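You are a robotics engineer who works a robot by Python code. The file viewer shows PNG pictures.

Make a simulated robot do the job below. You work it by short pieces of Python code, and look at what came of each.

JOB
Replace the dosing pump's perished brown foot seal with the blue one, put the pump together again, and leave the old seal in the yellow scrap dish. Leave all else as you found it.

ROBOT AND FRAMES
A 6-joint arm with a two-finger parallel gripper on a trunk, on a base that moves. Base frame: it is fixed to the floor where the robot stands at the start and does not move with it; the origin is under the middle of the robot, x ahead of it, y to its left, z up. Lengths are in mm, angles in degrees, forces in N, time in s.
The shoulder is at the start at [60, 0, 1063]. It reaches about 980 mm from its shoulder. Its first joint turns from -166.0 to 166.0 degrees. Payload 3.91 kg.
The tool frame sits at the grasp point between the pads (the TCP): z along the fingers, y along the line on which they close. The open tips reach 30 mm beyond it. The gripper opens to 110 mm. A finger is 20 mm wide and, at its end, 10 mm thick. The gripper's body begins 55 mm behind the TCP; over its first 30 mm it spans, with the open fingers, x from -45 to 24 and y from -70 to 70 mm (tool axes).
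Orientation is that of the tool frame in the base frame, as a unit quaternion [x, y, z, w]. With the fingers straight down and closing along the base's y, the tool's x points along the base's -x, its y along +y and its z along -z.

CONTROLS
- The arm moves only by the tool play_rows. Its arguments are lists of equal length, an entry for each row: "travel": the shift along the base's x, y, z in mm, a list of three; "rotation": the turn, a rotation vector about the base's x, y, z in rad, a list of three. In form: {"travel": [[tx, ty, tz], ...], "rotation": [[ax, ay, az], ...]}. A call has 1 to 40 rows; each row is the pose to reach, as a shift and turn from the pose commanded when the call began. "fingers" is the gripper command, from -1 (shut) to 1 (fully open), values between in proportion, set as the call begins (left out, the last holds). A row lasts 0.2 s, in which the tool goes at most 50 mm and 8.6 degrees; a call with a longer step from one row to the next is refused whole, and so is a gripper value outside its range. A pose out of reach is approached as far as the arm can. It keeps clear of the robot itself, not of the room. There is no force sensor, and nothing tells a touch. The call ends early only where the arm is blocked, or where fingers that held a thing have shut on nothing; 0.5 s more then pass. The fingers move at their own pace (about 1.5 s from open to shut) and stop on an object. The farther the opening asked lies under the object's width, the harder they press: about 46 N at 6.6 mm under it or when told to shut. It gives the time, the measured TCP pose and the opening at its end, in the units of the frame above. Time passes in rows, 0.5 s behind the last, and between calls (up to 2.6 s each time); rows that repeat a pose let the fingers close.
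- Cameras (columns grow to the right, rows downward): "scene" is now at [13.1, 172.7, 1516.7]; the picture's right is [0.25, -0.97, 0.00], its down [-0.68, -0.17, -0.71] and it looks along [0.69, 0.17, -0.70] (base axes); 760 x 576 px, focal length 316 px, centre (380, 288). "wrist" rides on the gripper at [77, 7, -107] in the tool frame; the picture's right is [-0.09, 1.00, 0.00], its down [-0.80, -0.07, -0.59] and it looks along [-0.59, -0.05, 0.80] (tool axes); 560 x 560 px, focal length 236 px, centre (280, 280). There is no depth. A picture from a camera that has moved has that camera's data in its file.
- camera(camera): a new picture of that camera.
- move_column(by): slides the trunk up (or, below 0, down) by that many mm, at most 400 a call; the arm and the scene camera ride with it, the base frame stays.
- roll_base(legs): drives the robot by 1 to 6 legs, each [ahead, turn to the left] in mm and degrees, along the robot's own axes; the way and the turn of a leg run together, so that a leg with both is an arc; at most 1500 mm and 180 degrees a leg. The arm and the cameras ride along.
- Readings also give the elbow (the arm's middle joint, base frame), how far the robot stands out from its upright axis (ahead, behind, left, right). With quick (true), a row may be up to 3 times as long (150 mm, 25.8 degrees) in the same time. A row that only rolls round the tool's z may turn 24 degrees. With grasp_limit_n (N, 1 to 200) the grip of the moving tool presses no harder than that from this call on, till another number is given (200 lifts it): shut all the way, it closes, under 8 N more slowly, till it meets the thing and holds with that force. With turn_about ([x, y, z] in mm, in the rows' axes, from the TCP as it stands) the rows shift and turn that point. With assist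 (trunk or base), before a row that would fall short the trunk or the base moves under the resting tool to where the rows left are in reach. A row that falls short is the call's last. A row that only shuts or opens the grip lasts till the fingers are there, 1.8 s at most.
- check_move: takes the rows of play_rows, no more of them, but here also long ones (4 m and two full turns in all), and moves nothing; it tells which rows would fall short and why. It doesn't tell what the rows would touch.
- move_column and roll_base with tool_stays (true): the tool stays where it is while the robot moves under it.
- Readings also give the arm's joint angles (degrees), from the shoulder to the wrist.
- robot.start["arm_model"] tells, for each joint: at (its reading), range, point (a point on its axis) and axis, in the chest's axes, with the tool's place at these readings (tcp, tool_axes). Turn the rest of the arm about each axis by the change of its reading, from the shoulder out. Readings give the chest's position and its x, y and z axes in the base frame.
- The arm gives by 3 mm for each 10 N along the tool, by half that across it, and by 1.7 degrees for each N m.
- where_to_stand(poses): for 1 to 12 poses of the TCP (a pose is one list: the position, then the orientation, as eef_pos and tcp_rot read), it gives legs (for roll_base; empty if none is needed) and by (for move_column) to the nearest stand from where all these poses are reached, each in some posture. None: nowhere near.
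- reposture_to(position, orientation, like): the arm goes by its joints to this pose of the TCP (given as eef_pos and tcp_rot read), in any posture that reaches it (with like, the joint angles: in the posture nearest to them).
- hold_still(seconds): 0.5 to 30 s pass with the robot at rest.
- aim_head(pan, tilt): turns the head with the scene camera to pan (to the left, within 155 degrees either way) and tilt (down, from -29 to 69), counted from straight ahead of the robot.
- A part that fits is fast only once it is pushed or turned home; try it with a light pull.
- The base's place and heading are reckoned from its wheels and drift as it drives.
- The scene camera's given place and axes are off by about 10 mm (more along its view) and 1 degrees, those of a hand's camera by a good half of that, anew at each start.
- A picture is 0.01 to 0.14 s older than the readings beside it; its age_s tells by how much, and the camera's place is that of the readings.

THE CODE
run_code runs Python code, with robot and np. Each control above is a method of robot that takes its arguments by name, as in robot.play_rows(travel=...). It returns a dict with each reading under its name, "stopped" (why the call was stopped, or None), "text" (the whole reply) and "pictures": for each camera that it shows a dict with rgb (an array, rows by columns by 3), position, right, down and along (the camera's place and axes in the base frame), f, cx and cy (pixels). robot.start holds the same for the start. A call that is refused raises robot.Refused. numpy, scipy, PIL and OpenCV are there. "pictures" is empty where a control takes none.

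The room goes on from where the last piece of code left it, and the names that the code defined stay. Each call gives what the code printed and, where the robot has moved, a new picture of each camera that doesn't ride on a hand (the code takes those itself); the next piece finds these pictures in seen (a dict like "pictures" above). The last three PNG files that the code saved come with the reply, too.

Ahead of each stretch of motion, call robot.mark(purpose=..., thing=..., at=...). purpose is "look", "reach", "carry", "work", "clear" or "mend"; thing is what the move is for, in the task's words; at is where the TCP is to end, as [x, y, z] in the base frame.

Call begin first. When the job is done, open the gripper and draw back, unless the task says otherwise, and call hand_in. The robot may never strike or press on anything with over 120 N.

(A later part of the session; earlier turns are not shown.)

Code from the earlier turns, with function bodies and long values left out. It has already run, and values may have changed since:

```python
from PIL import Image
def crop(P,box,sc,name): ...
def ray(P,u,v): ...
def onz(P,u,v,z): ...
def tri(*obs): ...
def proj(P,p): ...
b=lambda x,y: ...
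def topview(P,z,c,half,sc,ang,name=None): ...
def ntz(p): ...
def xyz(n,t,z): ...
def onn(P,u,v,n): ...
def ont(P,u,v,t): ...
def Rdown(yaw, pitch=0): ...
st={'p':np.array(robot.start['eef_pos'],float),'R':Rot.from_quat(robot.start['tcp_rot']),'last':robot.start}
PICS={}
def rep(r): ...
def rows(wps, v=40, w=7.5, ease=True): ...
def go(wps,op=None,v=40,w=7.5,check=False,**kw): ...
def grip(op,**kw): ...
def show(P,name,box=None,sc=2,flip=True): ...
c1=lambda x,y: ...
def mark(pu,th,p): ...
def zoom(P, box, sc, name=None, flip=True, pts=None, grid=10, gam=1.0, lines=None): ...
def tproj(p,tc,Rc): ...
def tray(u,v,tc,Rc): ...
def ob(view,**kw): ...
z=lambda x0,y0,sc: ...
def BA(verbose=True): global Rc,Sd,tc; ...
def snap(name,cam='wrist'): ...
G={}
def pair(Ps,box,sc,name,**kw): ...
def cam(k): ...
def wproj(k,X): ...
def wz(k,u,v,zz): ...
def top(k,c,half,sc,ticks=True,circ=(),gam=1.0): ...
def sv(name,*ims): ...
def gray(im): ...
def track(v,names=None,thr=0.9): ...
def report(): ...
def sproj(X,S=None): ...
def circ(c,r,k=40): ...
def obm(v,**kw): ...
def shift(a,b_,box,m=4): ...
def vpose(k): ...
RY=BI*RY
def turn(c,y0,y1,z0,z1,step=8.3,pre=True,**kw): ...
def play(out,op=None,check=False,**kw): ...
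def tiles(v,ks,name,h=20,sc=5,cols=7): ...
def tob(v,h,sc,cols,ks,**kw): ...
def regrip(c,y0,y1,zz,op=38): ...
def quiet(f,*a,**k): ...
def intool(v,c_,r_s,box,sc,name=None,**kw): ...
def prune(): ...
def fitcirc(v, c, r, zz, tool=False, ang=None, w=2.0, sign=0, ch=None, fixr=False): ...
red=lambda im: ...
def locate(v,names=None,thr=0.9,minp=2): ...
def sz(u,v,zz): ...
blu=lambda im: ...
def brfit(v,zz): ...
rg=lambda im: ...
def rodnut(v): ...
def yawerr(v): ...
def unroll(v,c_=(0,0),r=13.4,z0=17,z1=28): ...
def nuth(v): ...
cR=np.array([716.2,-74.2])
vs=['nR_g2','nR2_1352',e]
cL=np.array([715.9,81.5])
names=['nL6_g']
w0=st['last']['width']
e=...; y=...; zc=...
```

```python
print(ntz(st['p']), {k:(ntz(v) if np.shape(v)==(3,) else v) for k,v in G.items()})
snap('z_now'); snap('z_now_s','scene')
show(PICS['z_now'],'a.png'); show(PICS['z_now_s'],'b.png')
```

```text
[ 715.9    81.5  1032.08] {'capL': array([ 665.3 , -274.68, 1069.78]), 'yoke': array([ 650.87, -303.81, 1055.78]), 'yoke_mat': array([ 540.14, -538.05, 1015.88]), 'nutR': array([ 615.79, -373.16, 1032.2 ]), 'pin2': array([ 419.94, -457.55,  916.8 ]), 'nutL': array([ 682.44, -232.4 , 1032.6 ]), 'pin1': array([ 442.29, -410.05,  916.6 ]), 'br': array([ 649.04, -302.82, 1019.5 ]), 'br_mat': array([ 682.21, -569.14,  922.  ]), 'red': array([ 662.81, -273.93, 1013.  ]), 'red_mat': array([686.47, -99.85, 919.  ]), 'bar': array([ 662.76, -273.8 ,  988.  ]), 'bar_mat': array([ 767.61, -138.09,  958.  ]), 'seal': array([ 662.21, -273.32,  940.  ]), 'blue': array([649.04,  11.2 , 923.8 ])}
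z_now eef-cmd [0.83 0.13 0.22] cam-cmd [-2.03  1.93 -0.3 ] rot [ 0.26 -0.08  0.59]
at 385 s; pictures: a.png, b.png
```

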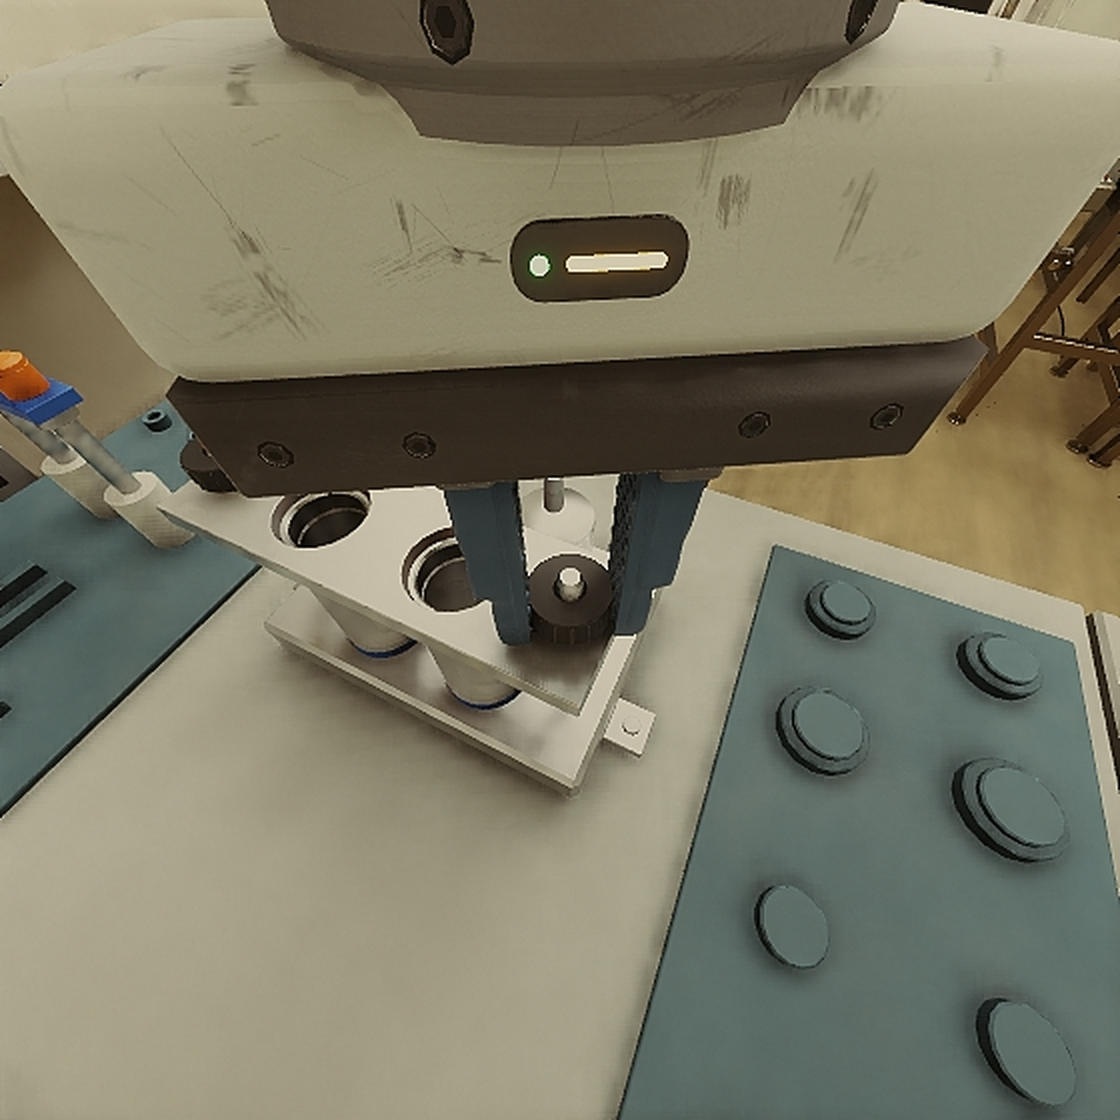

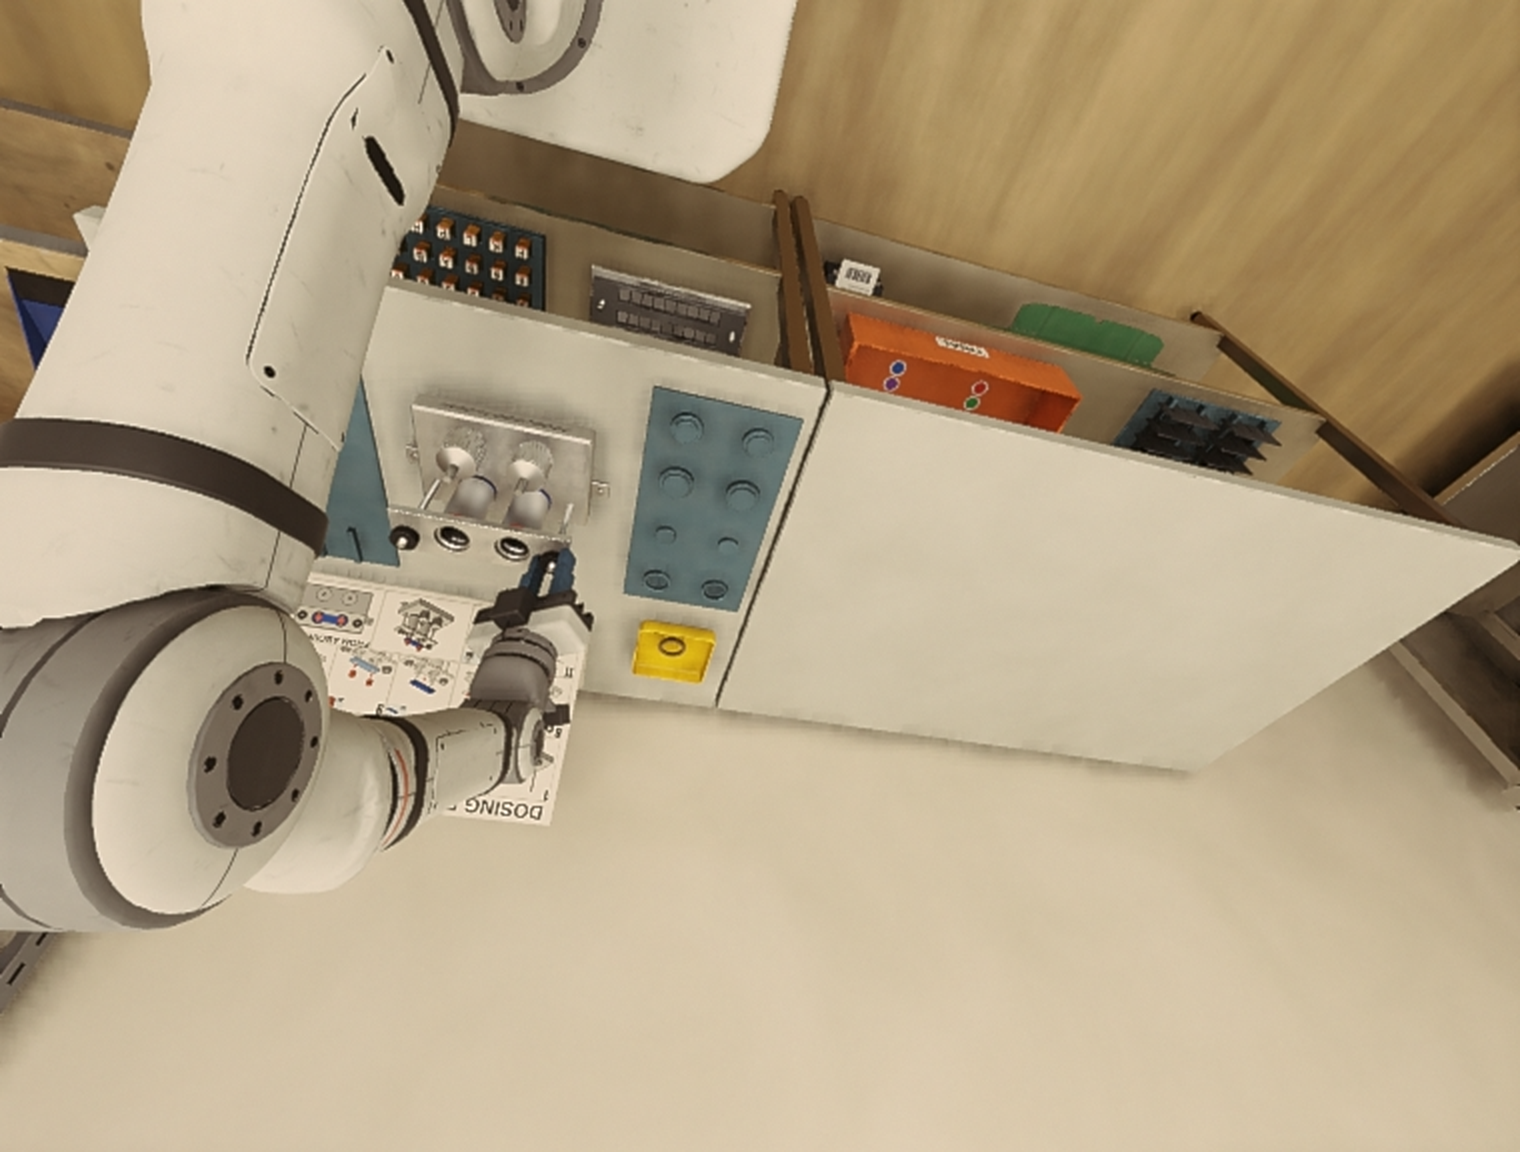

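```python
print(list(PICS.keys()))
for k in ['y_grip','y_up40','y_up100','y_mat','y_set','y_set2','y_rel','y_relup']:
    print(k, ntz(PICS[k]['cmd'][0]), ntz(np.array(PICS[k]['eef'])))
pair(['y_grip','y_up40','y_up100'],(140,200,440,460),2.2,'a.png',grid=20)
pair(['y_set2','y_rel','y_relup'],(140,200,440,460),2.2,'b.png',grid=20)
```

```text
['sheet', 'S1', 'W0', 'h1', 'h2', 'capL_open', 'capL_grip', 'capL_pull', 'y_pre', 'y_grip', 'y_up40', 'S', 'y_up100', 'S_y100', 'y_mat', 'y_set', 'y_set2', 'y_rel', 'y_relup', 'nR_pre', 'nR_open', 'nR_grip', 'nR_pull', 'nR_t90', 'nR_t240', 'nR_g2', 'nR_t565', 'nR_g3', 'nR_t890', 'nR_g4', 'nR_t1215', 'S_n1215', 'nR_g1215', 'nR_t1540', 'nR_pin', 'nR_set', 'nR_rel', 'nL_pre', 'nL_g0', 'nL_t340', 'nL_g340', 'nL_t680', 'nL_g680', 'nL_t1020', 'nL_g1020', 'nL_t1360', 'nL_g1360', 'nL_t1550', 'nL_pin', 'nL_set', 'nL_rel', 'br_pre', 'br_grip', 'br_up14', 'br_up35', 'br_rail', 'br_set', 'br_rel', 'ba_pre', 'S_ba', 'red_open', 'red_grip', 'red_up', 'red_ts', 'red_set', 'red_rel', 'ba_pre2', 'ba_open', 'ba_grip', 'ba_up', 'ba_disc', 'ba_set', 'ba_rel', 'bs_pre', 'bs_open', 'bs_grip', 'bs_up', 'dish', 'dish_rel', 'bl_pre', 'bl_grip', 'bl_up', 'bl_in', 'bl_set', 'bl_rel', 'ba2_pre', 'ba2_grip', 'ba2_up', 'ba2_set', 'ba2_rel', 'red2_pre', 'red2_grip', 'red2_up', 'red2_set', 'ba3', 'br2_open', 'br2_grip', 'br2_up', 'br2_in', 'br2_set', 'br2_rel', 'nL2_pre', 'nL2_grip', 'nL2_up', 'nL2_on', 'nL2_340', 'nL2_g340', 'nL2_680', 'nL2_g680', 'nL2_1020', 'nL2_g1020', 'nL2_1360', 'nL3_g', 'nL3_-15', 'nL3_-30', 'nL3_-45', 'nL3_-60', 'nL3_-75', 'nL3_-90', 'nL3_-105', 'nL3_-120', 'nL3_-135', 'nL3_-150', 'nL4_g', 'nL4_-30', 'nL4_-36', 'nL4_-56', 'nL4_-76', 'nL4_-96', 'nL4_-116', 'nL4_-136', 'nL4_-156', 'S_n', 'nL5', 'S_n2', 'nR2_pre', 'nR2_grip', 'nR2_up', 'nR2_on',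 'nR2_338', 'nR2_g338', 'nR2_676', 'nR2_g676', 'nR2_1014', 'nR2_g1014', 'nR2_1352', 'nR3_g', 'nR3_-68', 'nR3_-83', 'nR3_-98', 'nR3_-113', 'nR3_-128', 'nR3_-144', 'nR3_-160', 'nR3_-176', 'nR_chk', 'nL6_g', 'nL6_-102', 'nL6_-118', 'nL6_-134', 'nL6_-150', 'z_now', 'z_now_s']
y_grip [ 718.27    3.49 1055.78] [ 718.94    3.71 1055.  ]
y_up40 [ 718.27    3.49 1095.78] [ 719.34    1.97 1095.7 ]
y_up100 [ 718.27    3.49 1155.78] [ 718.62    2.32 1156.  ]
y_mat [ 718.27 -255.61 1026.28] [ 718.86 -255.74 1026.8 ]
y_set [ 718.27 -255.61 1017.28] [ 719.57 -255.63 1016.2 ]
y_set2 [ 718.27 -255.61 1015.28] [ 717.76 -254.78 1016.  ]
y_rel [ 718.27 -255.61 1015.28] [ 718.4 -255.3 1016.1]
y_relup [ 718.27 -255.61 1056.28] [ 717.85 -254.82 1056.4 ]
at 385 s; pictures: a.png, b.png
```

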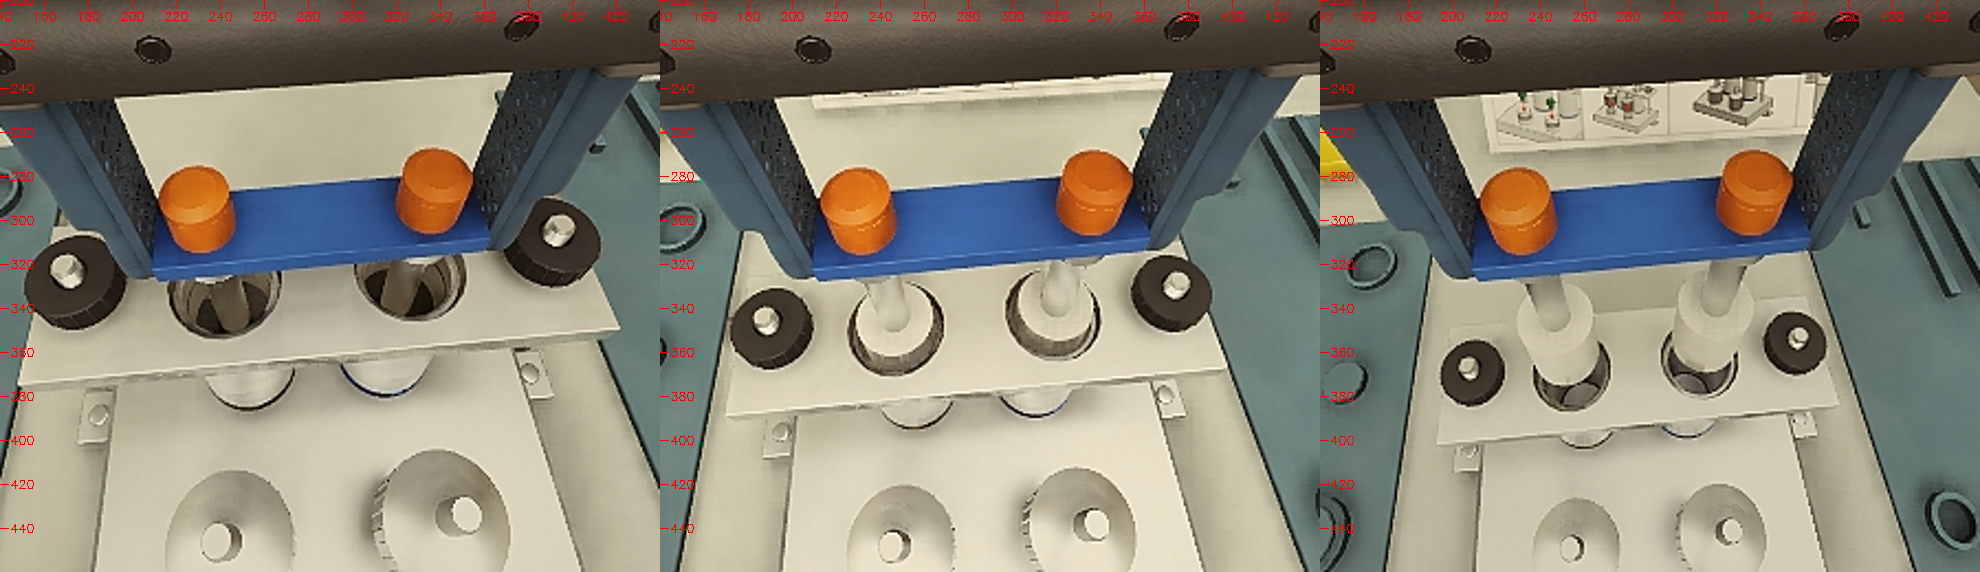

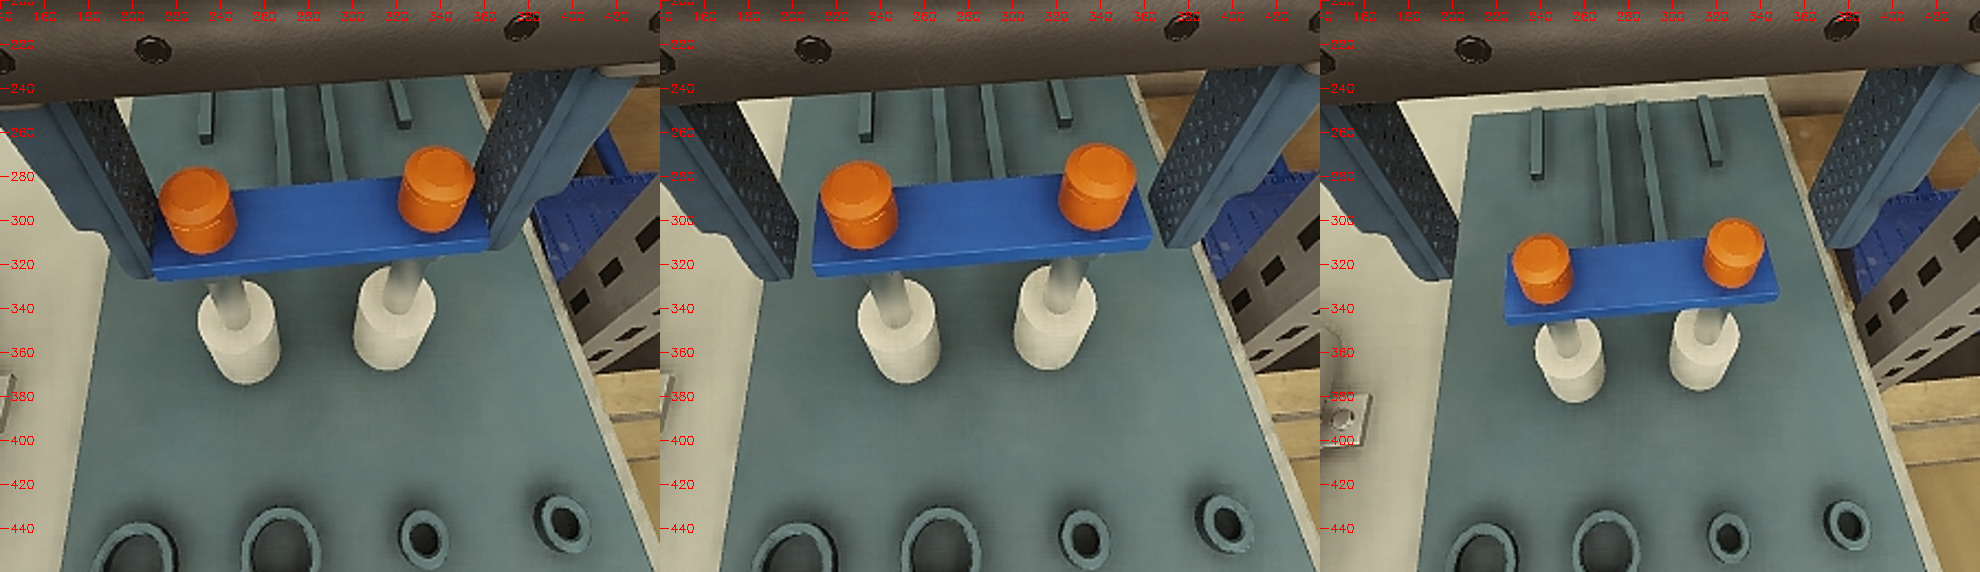

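```python
show(PICS['sheet'],'a.png',flip=False)
show(PICS['h1'],'b.png')
show(PICS['h2'],'c.png')
```

```text
at 385 s; pictures: a.png, b.png, c.png
```

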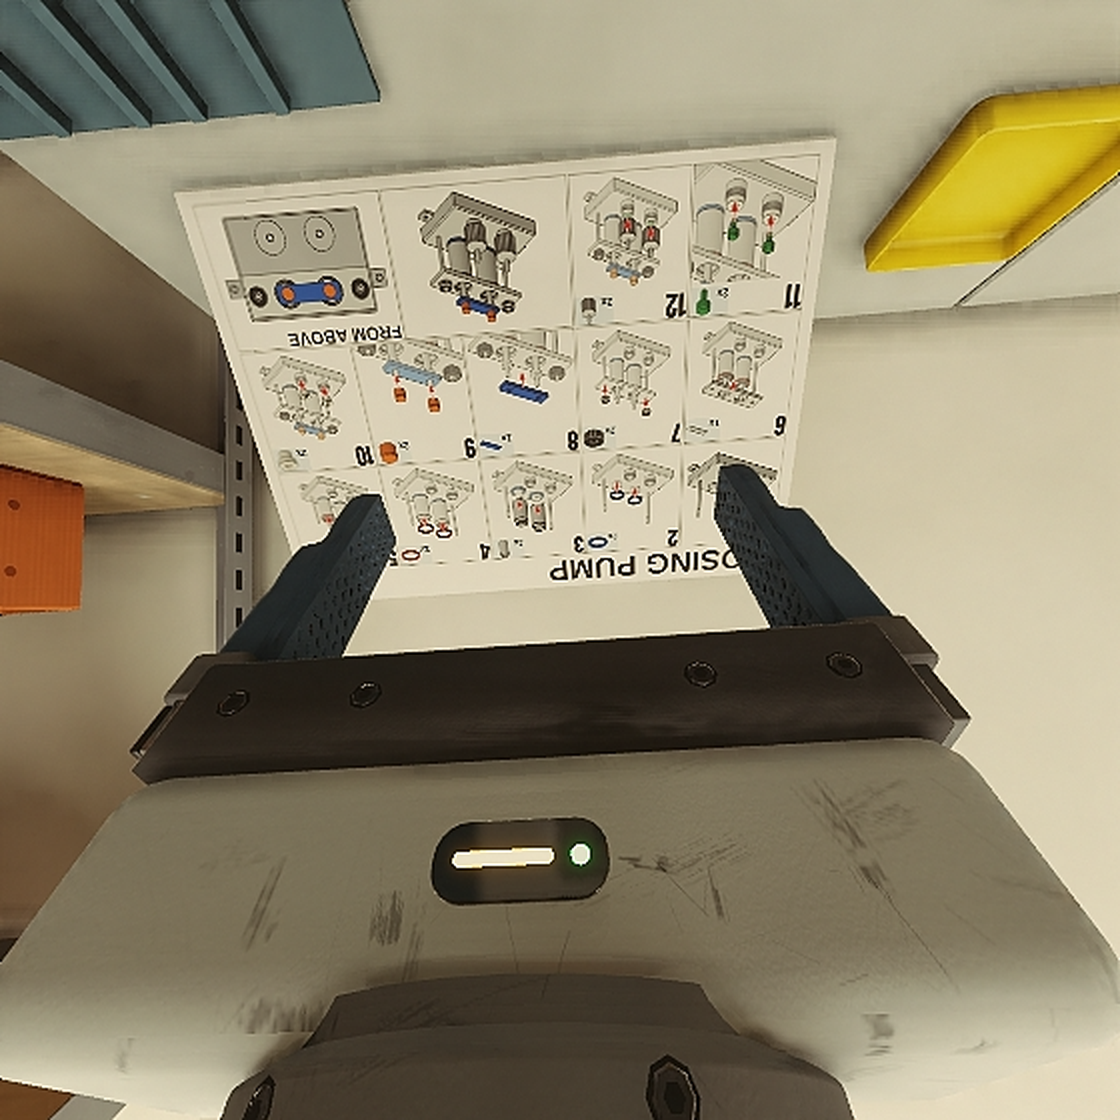

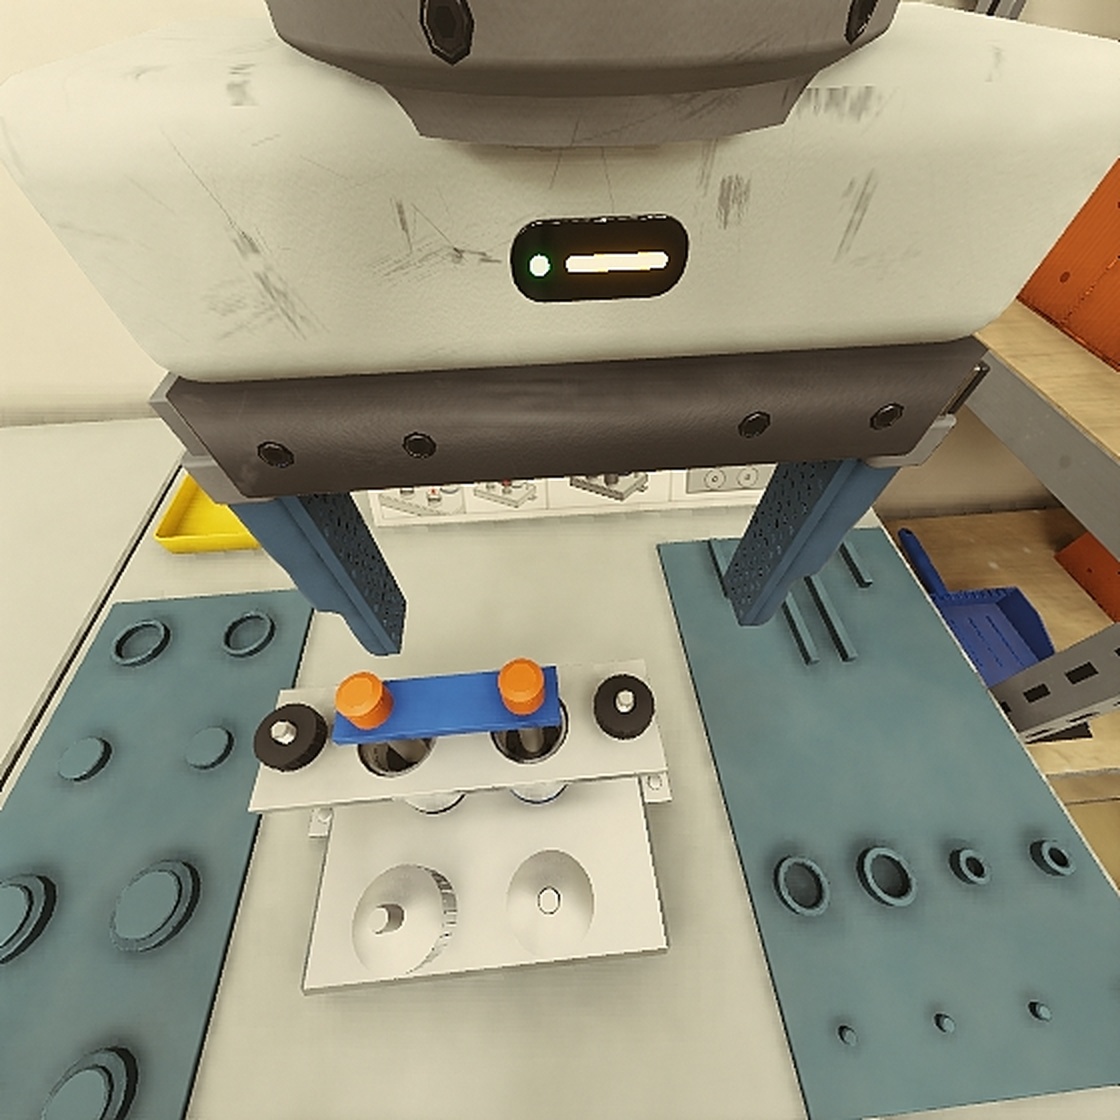

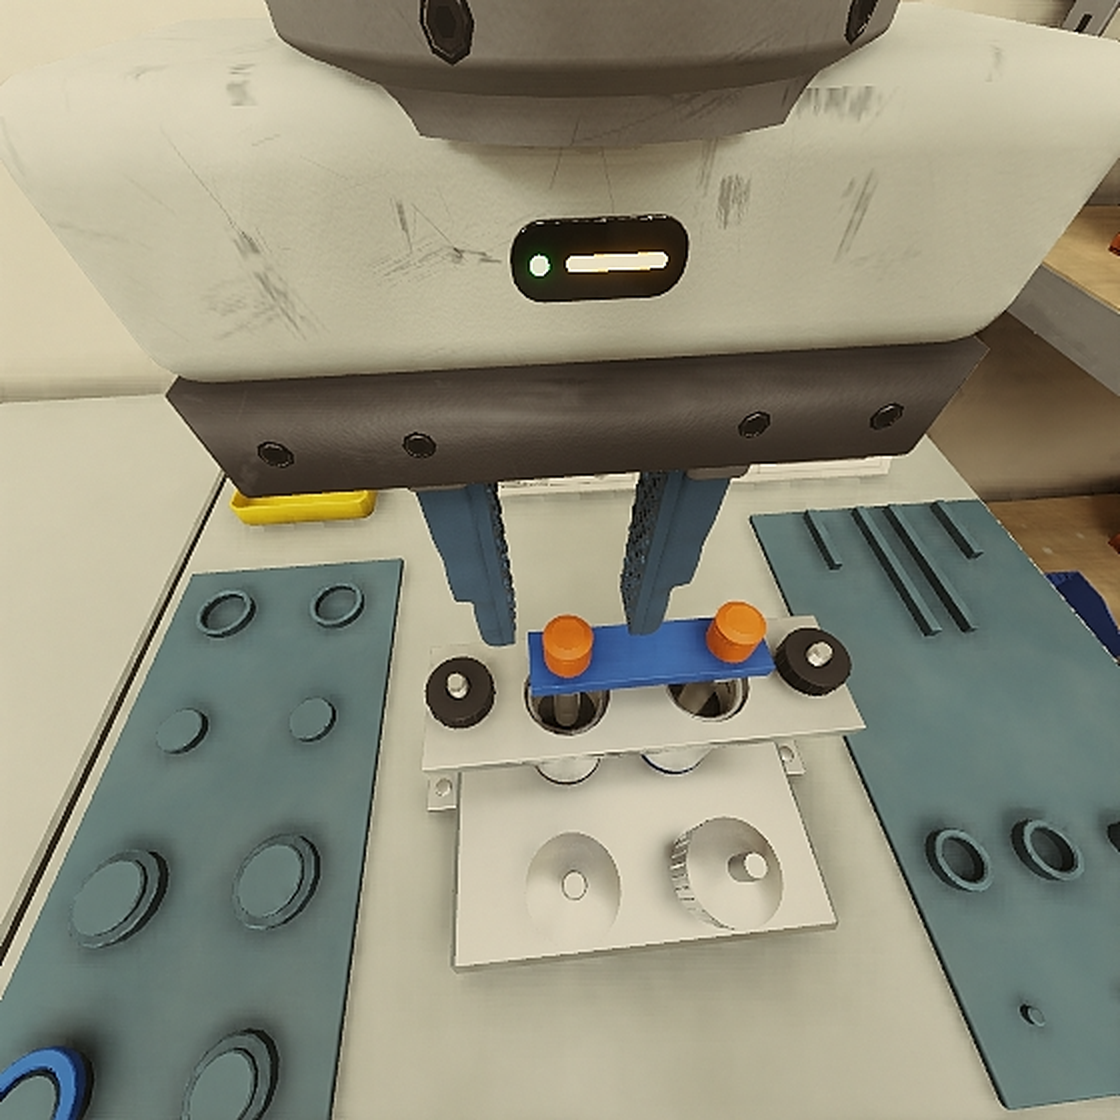

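```python
p1=xyz(715.9,81.5,1066)
mark('clear','left nut',p1)
grip(42)
go([(p1,st['R'])],v=18)
p2=xyz(718.27,-255.61,1056.28)
mark('reach','plunger pair with yoke',G['yoke_mat'])
go([(xyz(718.27,-255.61,1066),RY),(p2,RY)],op=110,v=[30,10],w=8.4)
snap('y2_pre')
pair(['y_relup','y2_pre'],(180,240,400,420),4,'a.png',grid=20)
print(shift('y_relup','y2_pre',(220,295,355,345)),shift('y_relup','y2_pre',(235,350,335,385)),shift('y_relup','y2_pre',(190,420,380,460)))
```

```text
t 385.8 ntz [ 716.02   81.3  1032.3 ] cmd [ 715.9    81.5  1032.08] rot err [ 0.15 -0.05 -0.02] w 42.1 stop None J [-8.7, 20.1, 0.0, 106.2, 0.1, 53.5, 159.4]
t 386.9 ntz [ 715.85   81.16 1064.9 ] cmd [ 715.9   81.5 1066. ] rot err [0.1  0.05 0.14] w 42.6 stop None J [-8.7, 17.8, 0.0, 103.8, 0.2, 58.3, 159.4]
t 391.4 ntz [ 718.18 -255.53 1054.2 ] cmd [ 718.27 -255.61 1056.28] rot err [0.28 0.31 0.09] w 110.1 stop None J [28.3, 26.4, 0.0, 92.5, 0.1, 61.7, -27.8]
y2_pre eef-cmd [-0.09  0.08 -2.08] cam-cmd [ 0.23 -0.31 -3.29] rot [0.36 0.34 0.05]
(0.125, 0.125, 0.93) (0.125, 0.25, 0.98) (-0.125, 0.625, 0.92)
at 391 s; pictures: scene, a.png
```

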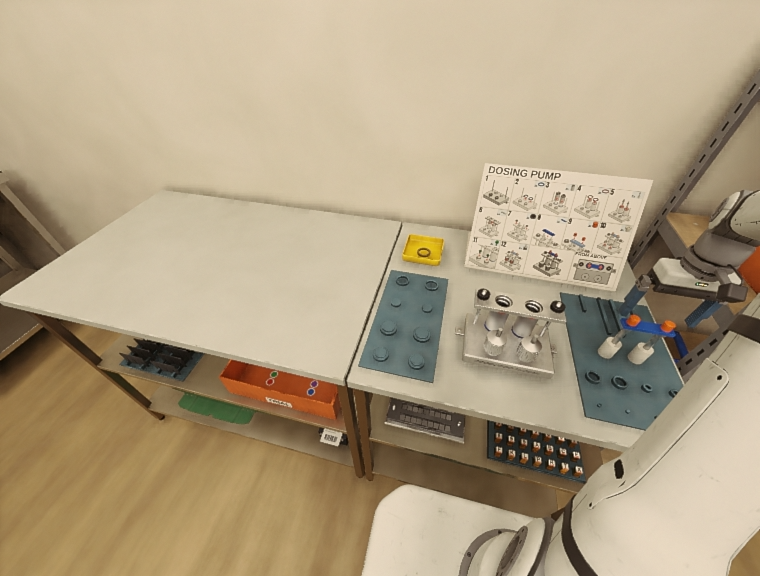

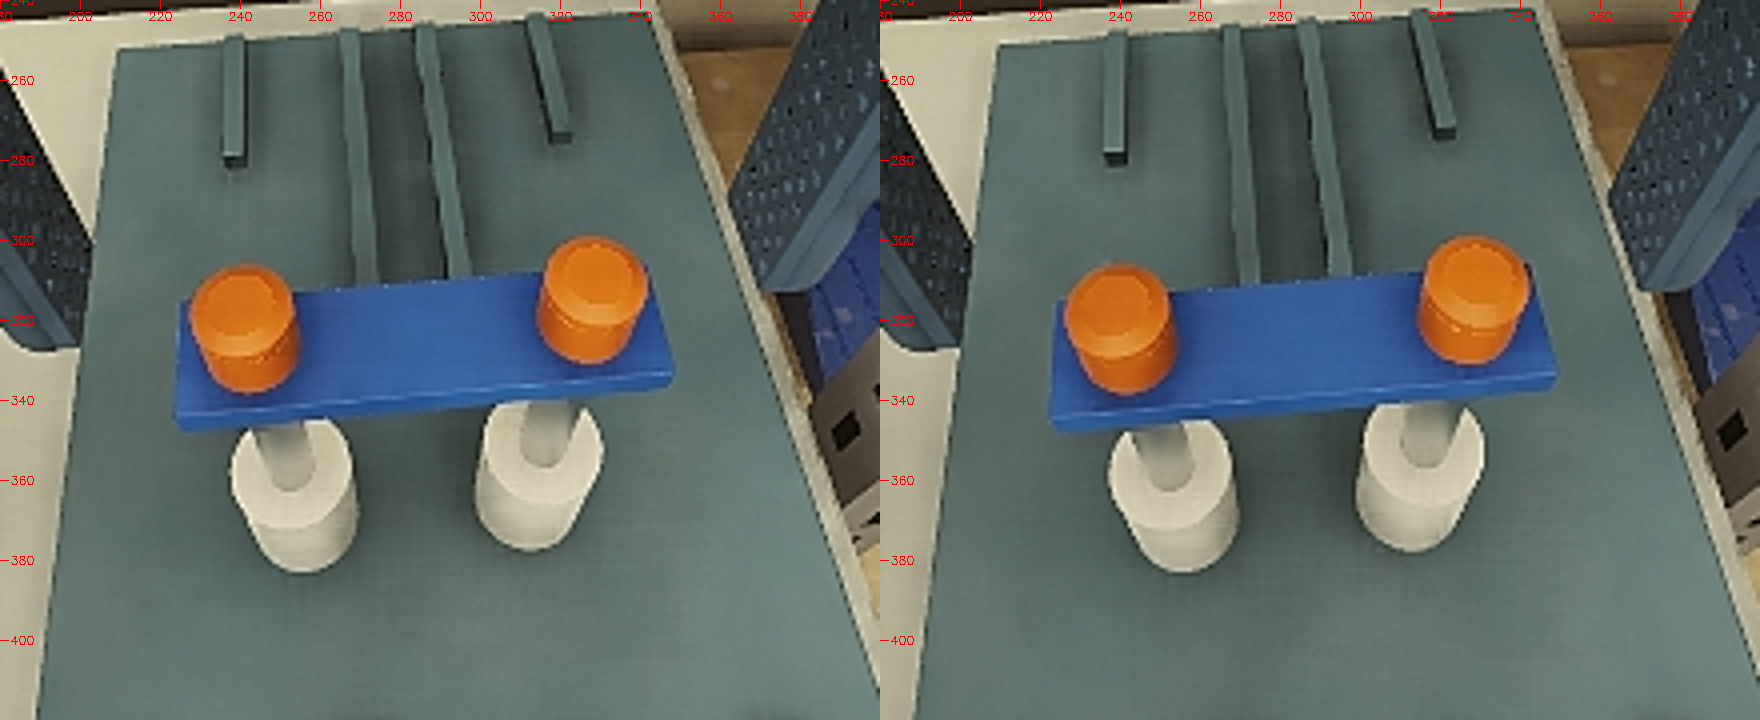

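```python
pg=xyz(718.3,-255.8,1016.0)
mark('reach','plunger pair with yoke',pg)
go([(pg,RY)],op=104,v=14)
snap('y2_open')
grip(0,grasp_limit_n=35)
snap('y2_grip')
pair(['y_set2','y2_open','y2_grip'],(190,250,390,400),3.3,'a.png',grid=20)
for a in ['y_up100','y_set2','y_rel','y2_open']:
    print(a,shift(a,'y2_grip',(215,272,250,318),6),shift(a,'y2_grip',(318,264,356,308),6),shift(a,'y2_grip',(250,278,318,326),6),shift(a,'y2_grip',(228,330,272,378),6),shift(a,'y2_grip',(298,322,342,372),6))
```

```text
t 392.3 ntz [ 718.32 -255.71 1014.  ] cmd [ 718.3 -255.8 1016. ] rot err [0.14 0.39 0.09] w 104.2 stop None J [28.4, 28.9, 0.0, 95.2, 0.1, 56.5, -27.9]
y2_open eef-cmd [ 0.02  0.09 -2.  ] cam-cmd [ 0.89 -0.36 -2.68] rot [0.33 0.4  0.03]
t 393.4 ntz [ 718.5  -255.57 1014.  ] cmd [ 718.3 -255.8 1016. ] rot err [0.14 0.39 0.09] w 93.2 stop None J [28.4, 28.9, 0.0, 95.1, 0.0, 56.5, -27.8]
y2_grip eef-cmd [ 0.2   0.23 -2.  ] cam-cmd [ 1.03 -0.13 -2.74] rot [0.33 0.44 0.04]
y_up100 (-1.75, -3.625, 0.69) (1.125, -3.5, 0.51) (3.125, 2.5, 0.2) (0.125, -2.125, 0.65) (0.75, -2.0, 0.52)
y_set2 (-1.25, -3.5, 0.95) (0.0, -2.0, 0.97) (0.5, -2.375, 0.8) (-0.75, -1.75, 0.98) (0.125, -1.375, 0.98)
y_rel (-2.0, -1.25, 0.93) (-0.75, -1.125, 0.96) (0.125, -1.5, 0.9) (-0.875, -1.125, 0.98) (-0.125, -1.0, 0.99)
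y2_open (0.125, 0.0, 0.96) (0.25, 0.0, 0.96) (0.25, -0.125, 0.94) (0.0, 0.0, 1.0) (0.125, 0.125, 0.99)
at 393 s; pictures: scene, a.png
```

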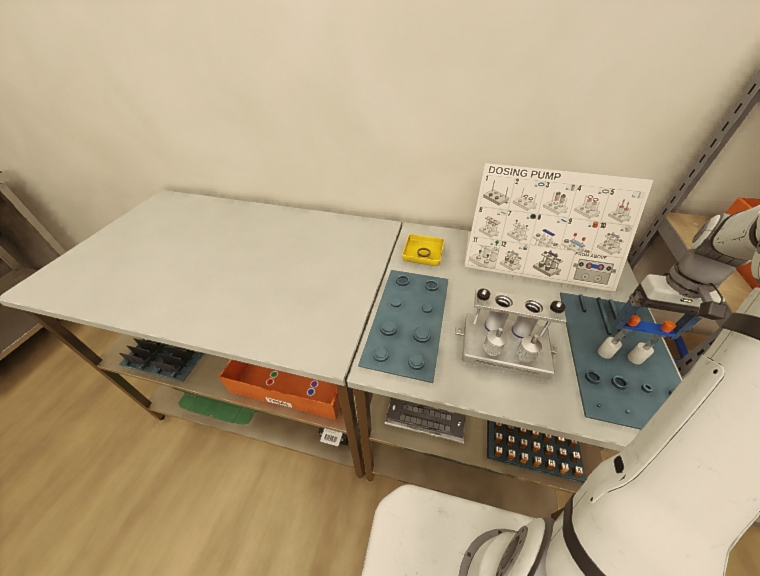

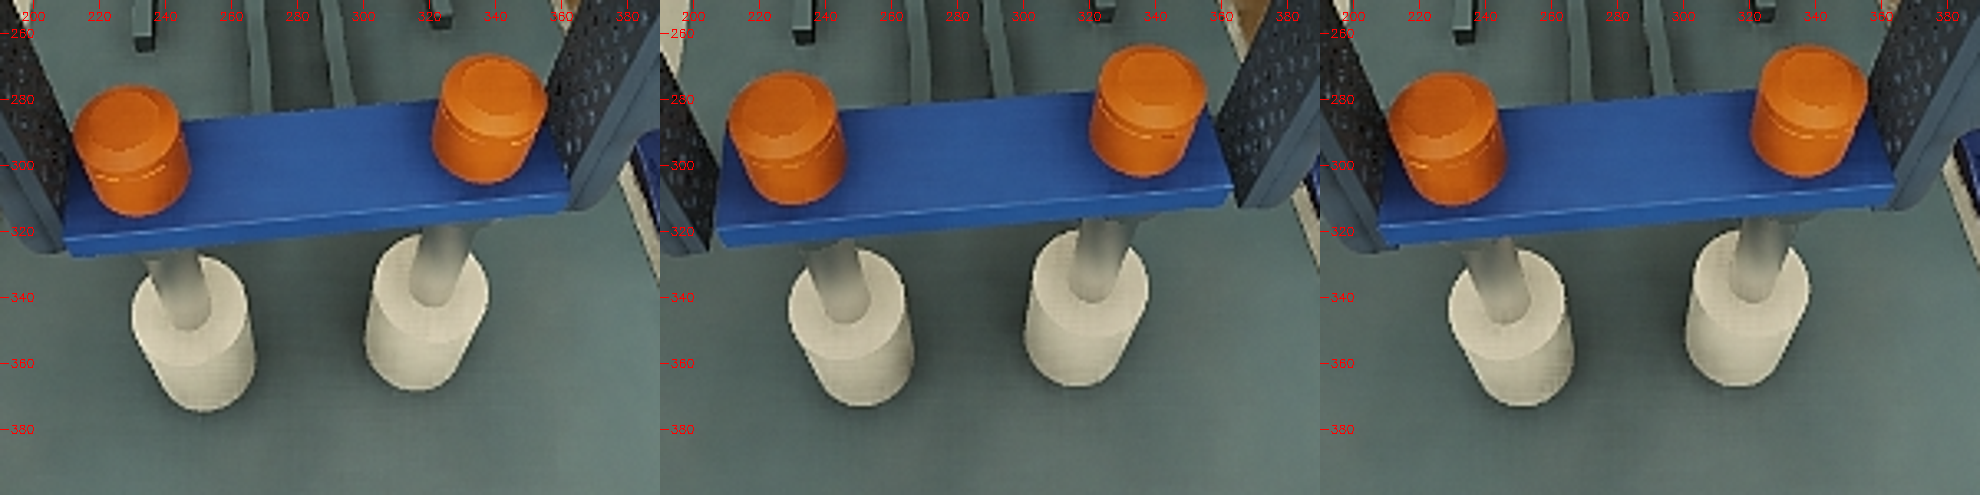

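```python
mark('carry','plunger pair into the barrels',xyz(717.0,3.9,1054))
go([(xyz(718.3,-255.8,1040),RY),(xyz(718,-240,1130),RY),(xyz(717.5,-175,1174),RY),(xyz(717,-15,1174),RY),(xyz(717,3.9,1166),RY),(xyz(717,3.9,1148),RY)],v=[12,25,25,25,12,7])
snap('y2_hov'); snap('S_y2','scene')
locate('y2_hov',thr=0.8)
pair(['y_up100','y2_hov'],(205,255,365,405),6,'a.png',grid=10)
for a in ['y_up100','y2_grip']:
    print(a,shift(a,'y2_hov',(218,278,246,312),6),shift(a,'y2_hov',(322,268,352,304),6),shift(a,'y2_hov',(234,334,262,364),6),shift(a,'y2_hov',(305,328,334,358),6))
```

```text
t 398.2 ntz [ 717.59    4.13 1146.4 ] cmd [ 717.     3.9 1148. ] rot err [ 0.01  0.48 -0.02] w 93.2 stop None J [0.4, 13.5, 0.0, 96.5, 0.2, 70.5, 0.2]
y2_hov eef-cmd [ 0.59  0.23 -1.6 ] cam-cmd [ 1.58 -0.05 -0.8 ] rot [0.13 0.36 0.03]
y2_hov ['mLBL', 'ringLL', 'ringLR', 'discL', 'tsL', 'mRBR', 'r3f', 'r4f', 'r1n', 'r2n', 'r3n', 'r4n', 'big1', 'big2', 'sm1', 'pin1', 'pin2', 'pin3', 'baseFL', 'baseFR', 'rodL', 'rodR', 'vR'] true [ 717.68    3.6  1146.83] true-cmd [ 0.68 -0.3  -1.17] rot [0.21 0.29 0.06]
y_up100 (-1.125, -4.0, 0.94) (1.0, -4.125, 0.94) (-0.25, -2.25, 0.95) (0.75, -2.625, 0.91)
y2_grip (0.125, 0.125, 0.85) (0.125, 0.125, 0.78) (0.0, 0.0, 0.87) (-0.25, 0.0, 0.79)
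at 398 s; pictures: scene, a.png
```

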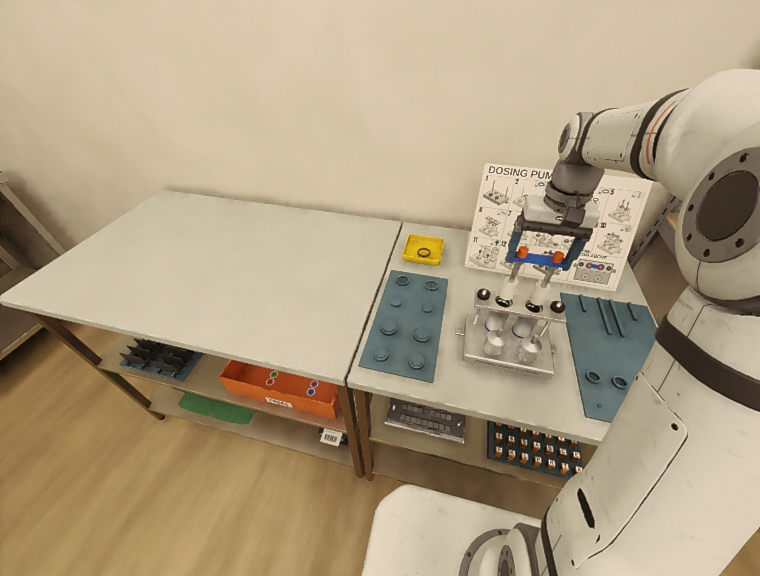

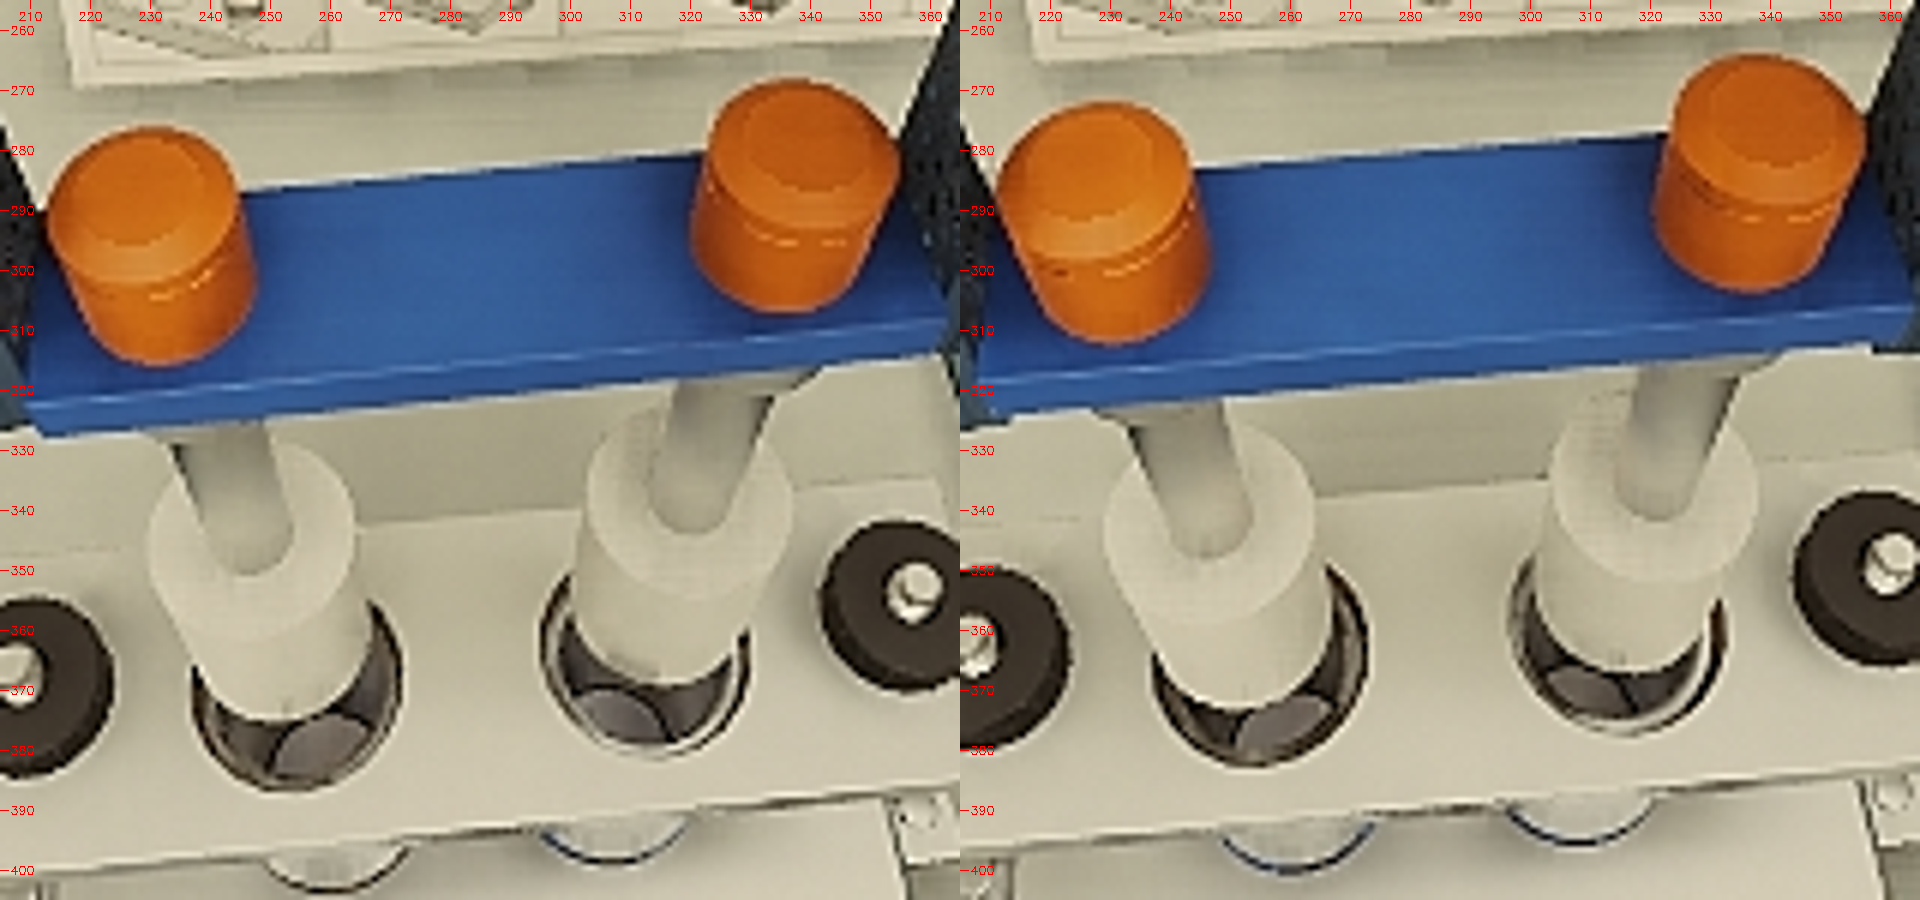

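```python
for k in ['y2_grip','y_set2','y_rel','y_up100','y_up40','y_grip']:
    try:
        print(k,vpose(k)[0], cam(k)[0])
    except Exception as e: print(k,e)
locate('y2_grip',thr=0.8)
```

```text
y2_grip [ 719.04 -255.8  1013.52] [ 719.04 -255.8  1013.52]
y_set2 [ 718.01 -255.11 1016.08] [ 718.01 -255.11 1016.08]
y_rel [ 718.3  -255.91 1015.19] [ 718.3  -255.91 1015.19]
y_up100 [ 718.7     3.33 1155.95] [ 718.86    3.2  1155.68]
y_up40 [ 718.63    3.2  1095.7 ] [ 718.79    2.84 1095.83]
y_grip [ 718.14    3.53 1055.52] [ 718.19    3.58 1055.53]
y2_grip ['r1n', 'r4n', 'big1', 'big2', 'sm1', 'sm2', 'boltR'] true [ 718.65 -255.48 1013.71] true-cmd [ 0.35  0.32 -2.29] rot [0.34 0.46 0.1 ]
at 398 s; pictures: none, as the robot has not moved
```

```python
dz=cam('y2_hov')[0][2]-cam('y2_grip')[0][2]
for zf in (882,884,886,888):
    a=[fitcirc('y2_grip',(718.3,-255.5+s*32),14.75,zf,ang=np.arange(110,251,4),sign=-1) for s in (1,-1)]
    print(zf,a[0],a[1],'sep',a[0][1]-a[1][1])
for zf in (918,922,926,930):
    a=[fitcirc('y2_grip',(718.3,-255.5+s*32),14.75,zf,ang=np.arange(90,271,4),sign=-1,w=2.5) for s in (1,-1)]
    print(zf,a[0],a[1],'sep',a[0][1]-a[1][1])
Image.fromarray(np.vstack([top('y2_hov',(716,4,1018),(25,60),12,circ=[(716.5,36,14.75),(716.2,-28.1,14.75)]),top('y2_hov',(716,4,995),(25,60),12,circ=[(716.5,36,15.5),(716.2,-28.1,15.5)])])).save('a.png')
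```

```text
882 [ 718.63 -222.01   15.46    0.07] [ 718.89 -287.32   15.48    0.09] sep 65.31680794244596
884 [ 717.88 -222.21   15.26    0.06] [ 718.19 -286.99   15.31    0.08] sep 64.77487337333613
886 [ 717.21 -222.42   15.11    0.07] [ 717.58 -286.68   15.21    0.07] sep 64.26073471048684
888 [ 716.6  -222.65   15.02    0.08] [ 716.99 -286.34   15.11    0.06] sep 63.69791495388779
918 [ 716.45 -222.35   15.19    0.64] [ 721.   -286.79   17.47    0.4 ] sep 64.433691240103
922 [ 720.19 -221.47   15.67    0.1 ] [ 720.56 -288.     15.71    0.12] sep 66.52998875772897
926 [ 718.61 -221.98   15.36    0.11] [ 718.87 -287.21   15.32    0.12] sep 65.22903533571093
930 [ 717.01 -222.49   15.04    0.09] [ 717.42 -286.37   15.11    0.11] sep 63.88649687251339
at 398 s; pictures: a.png
```

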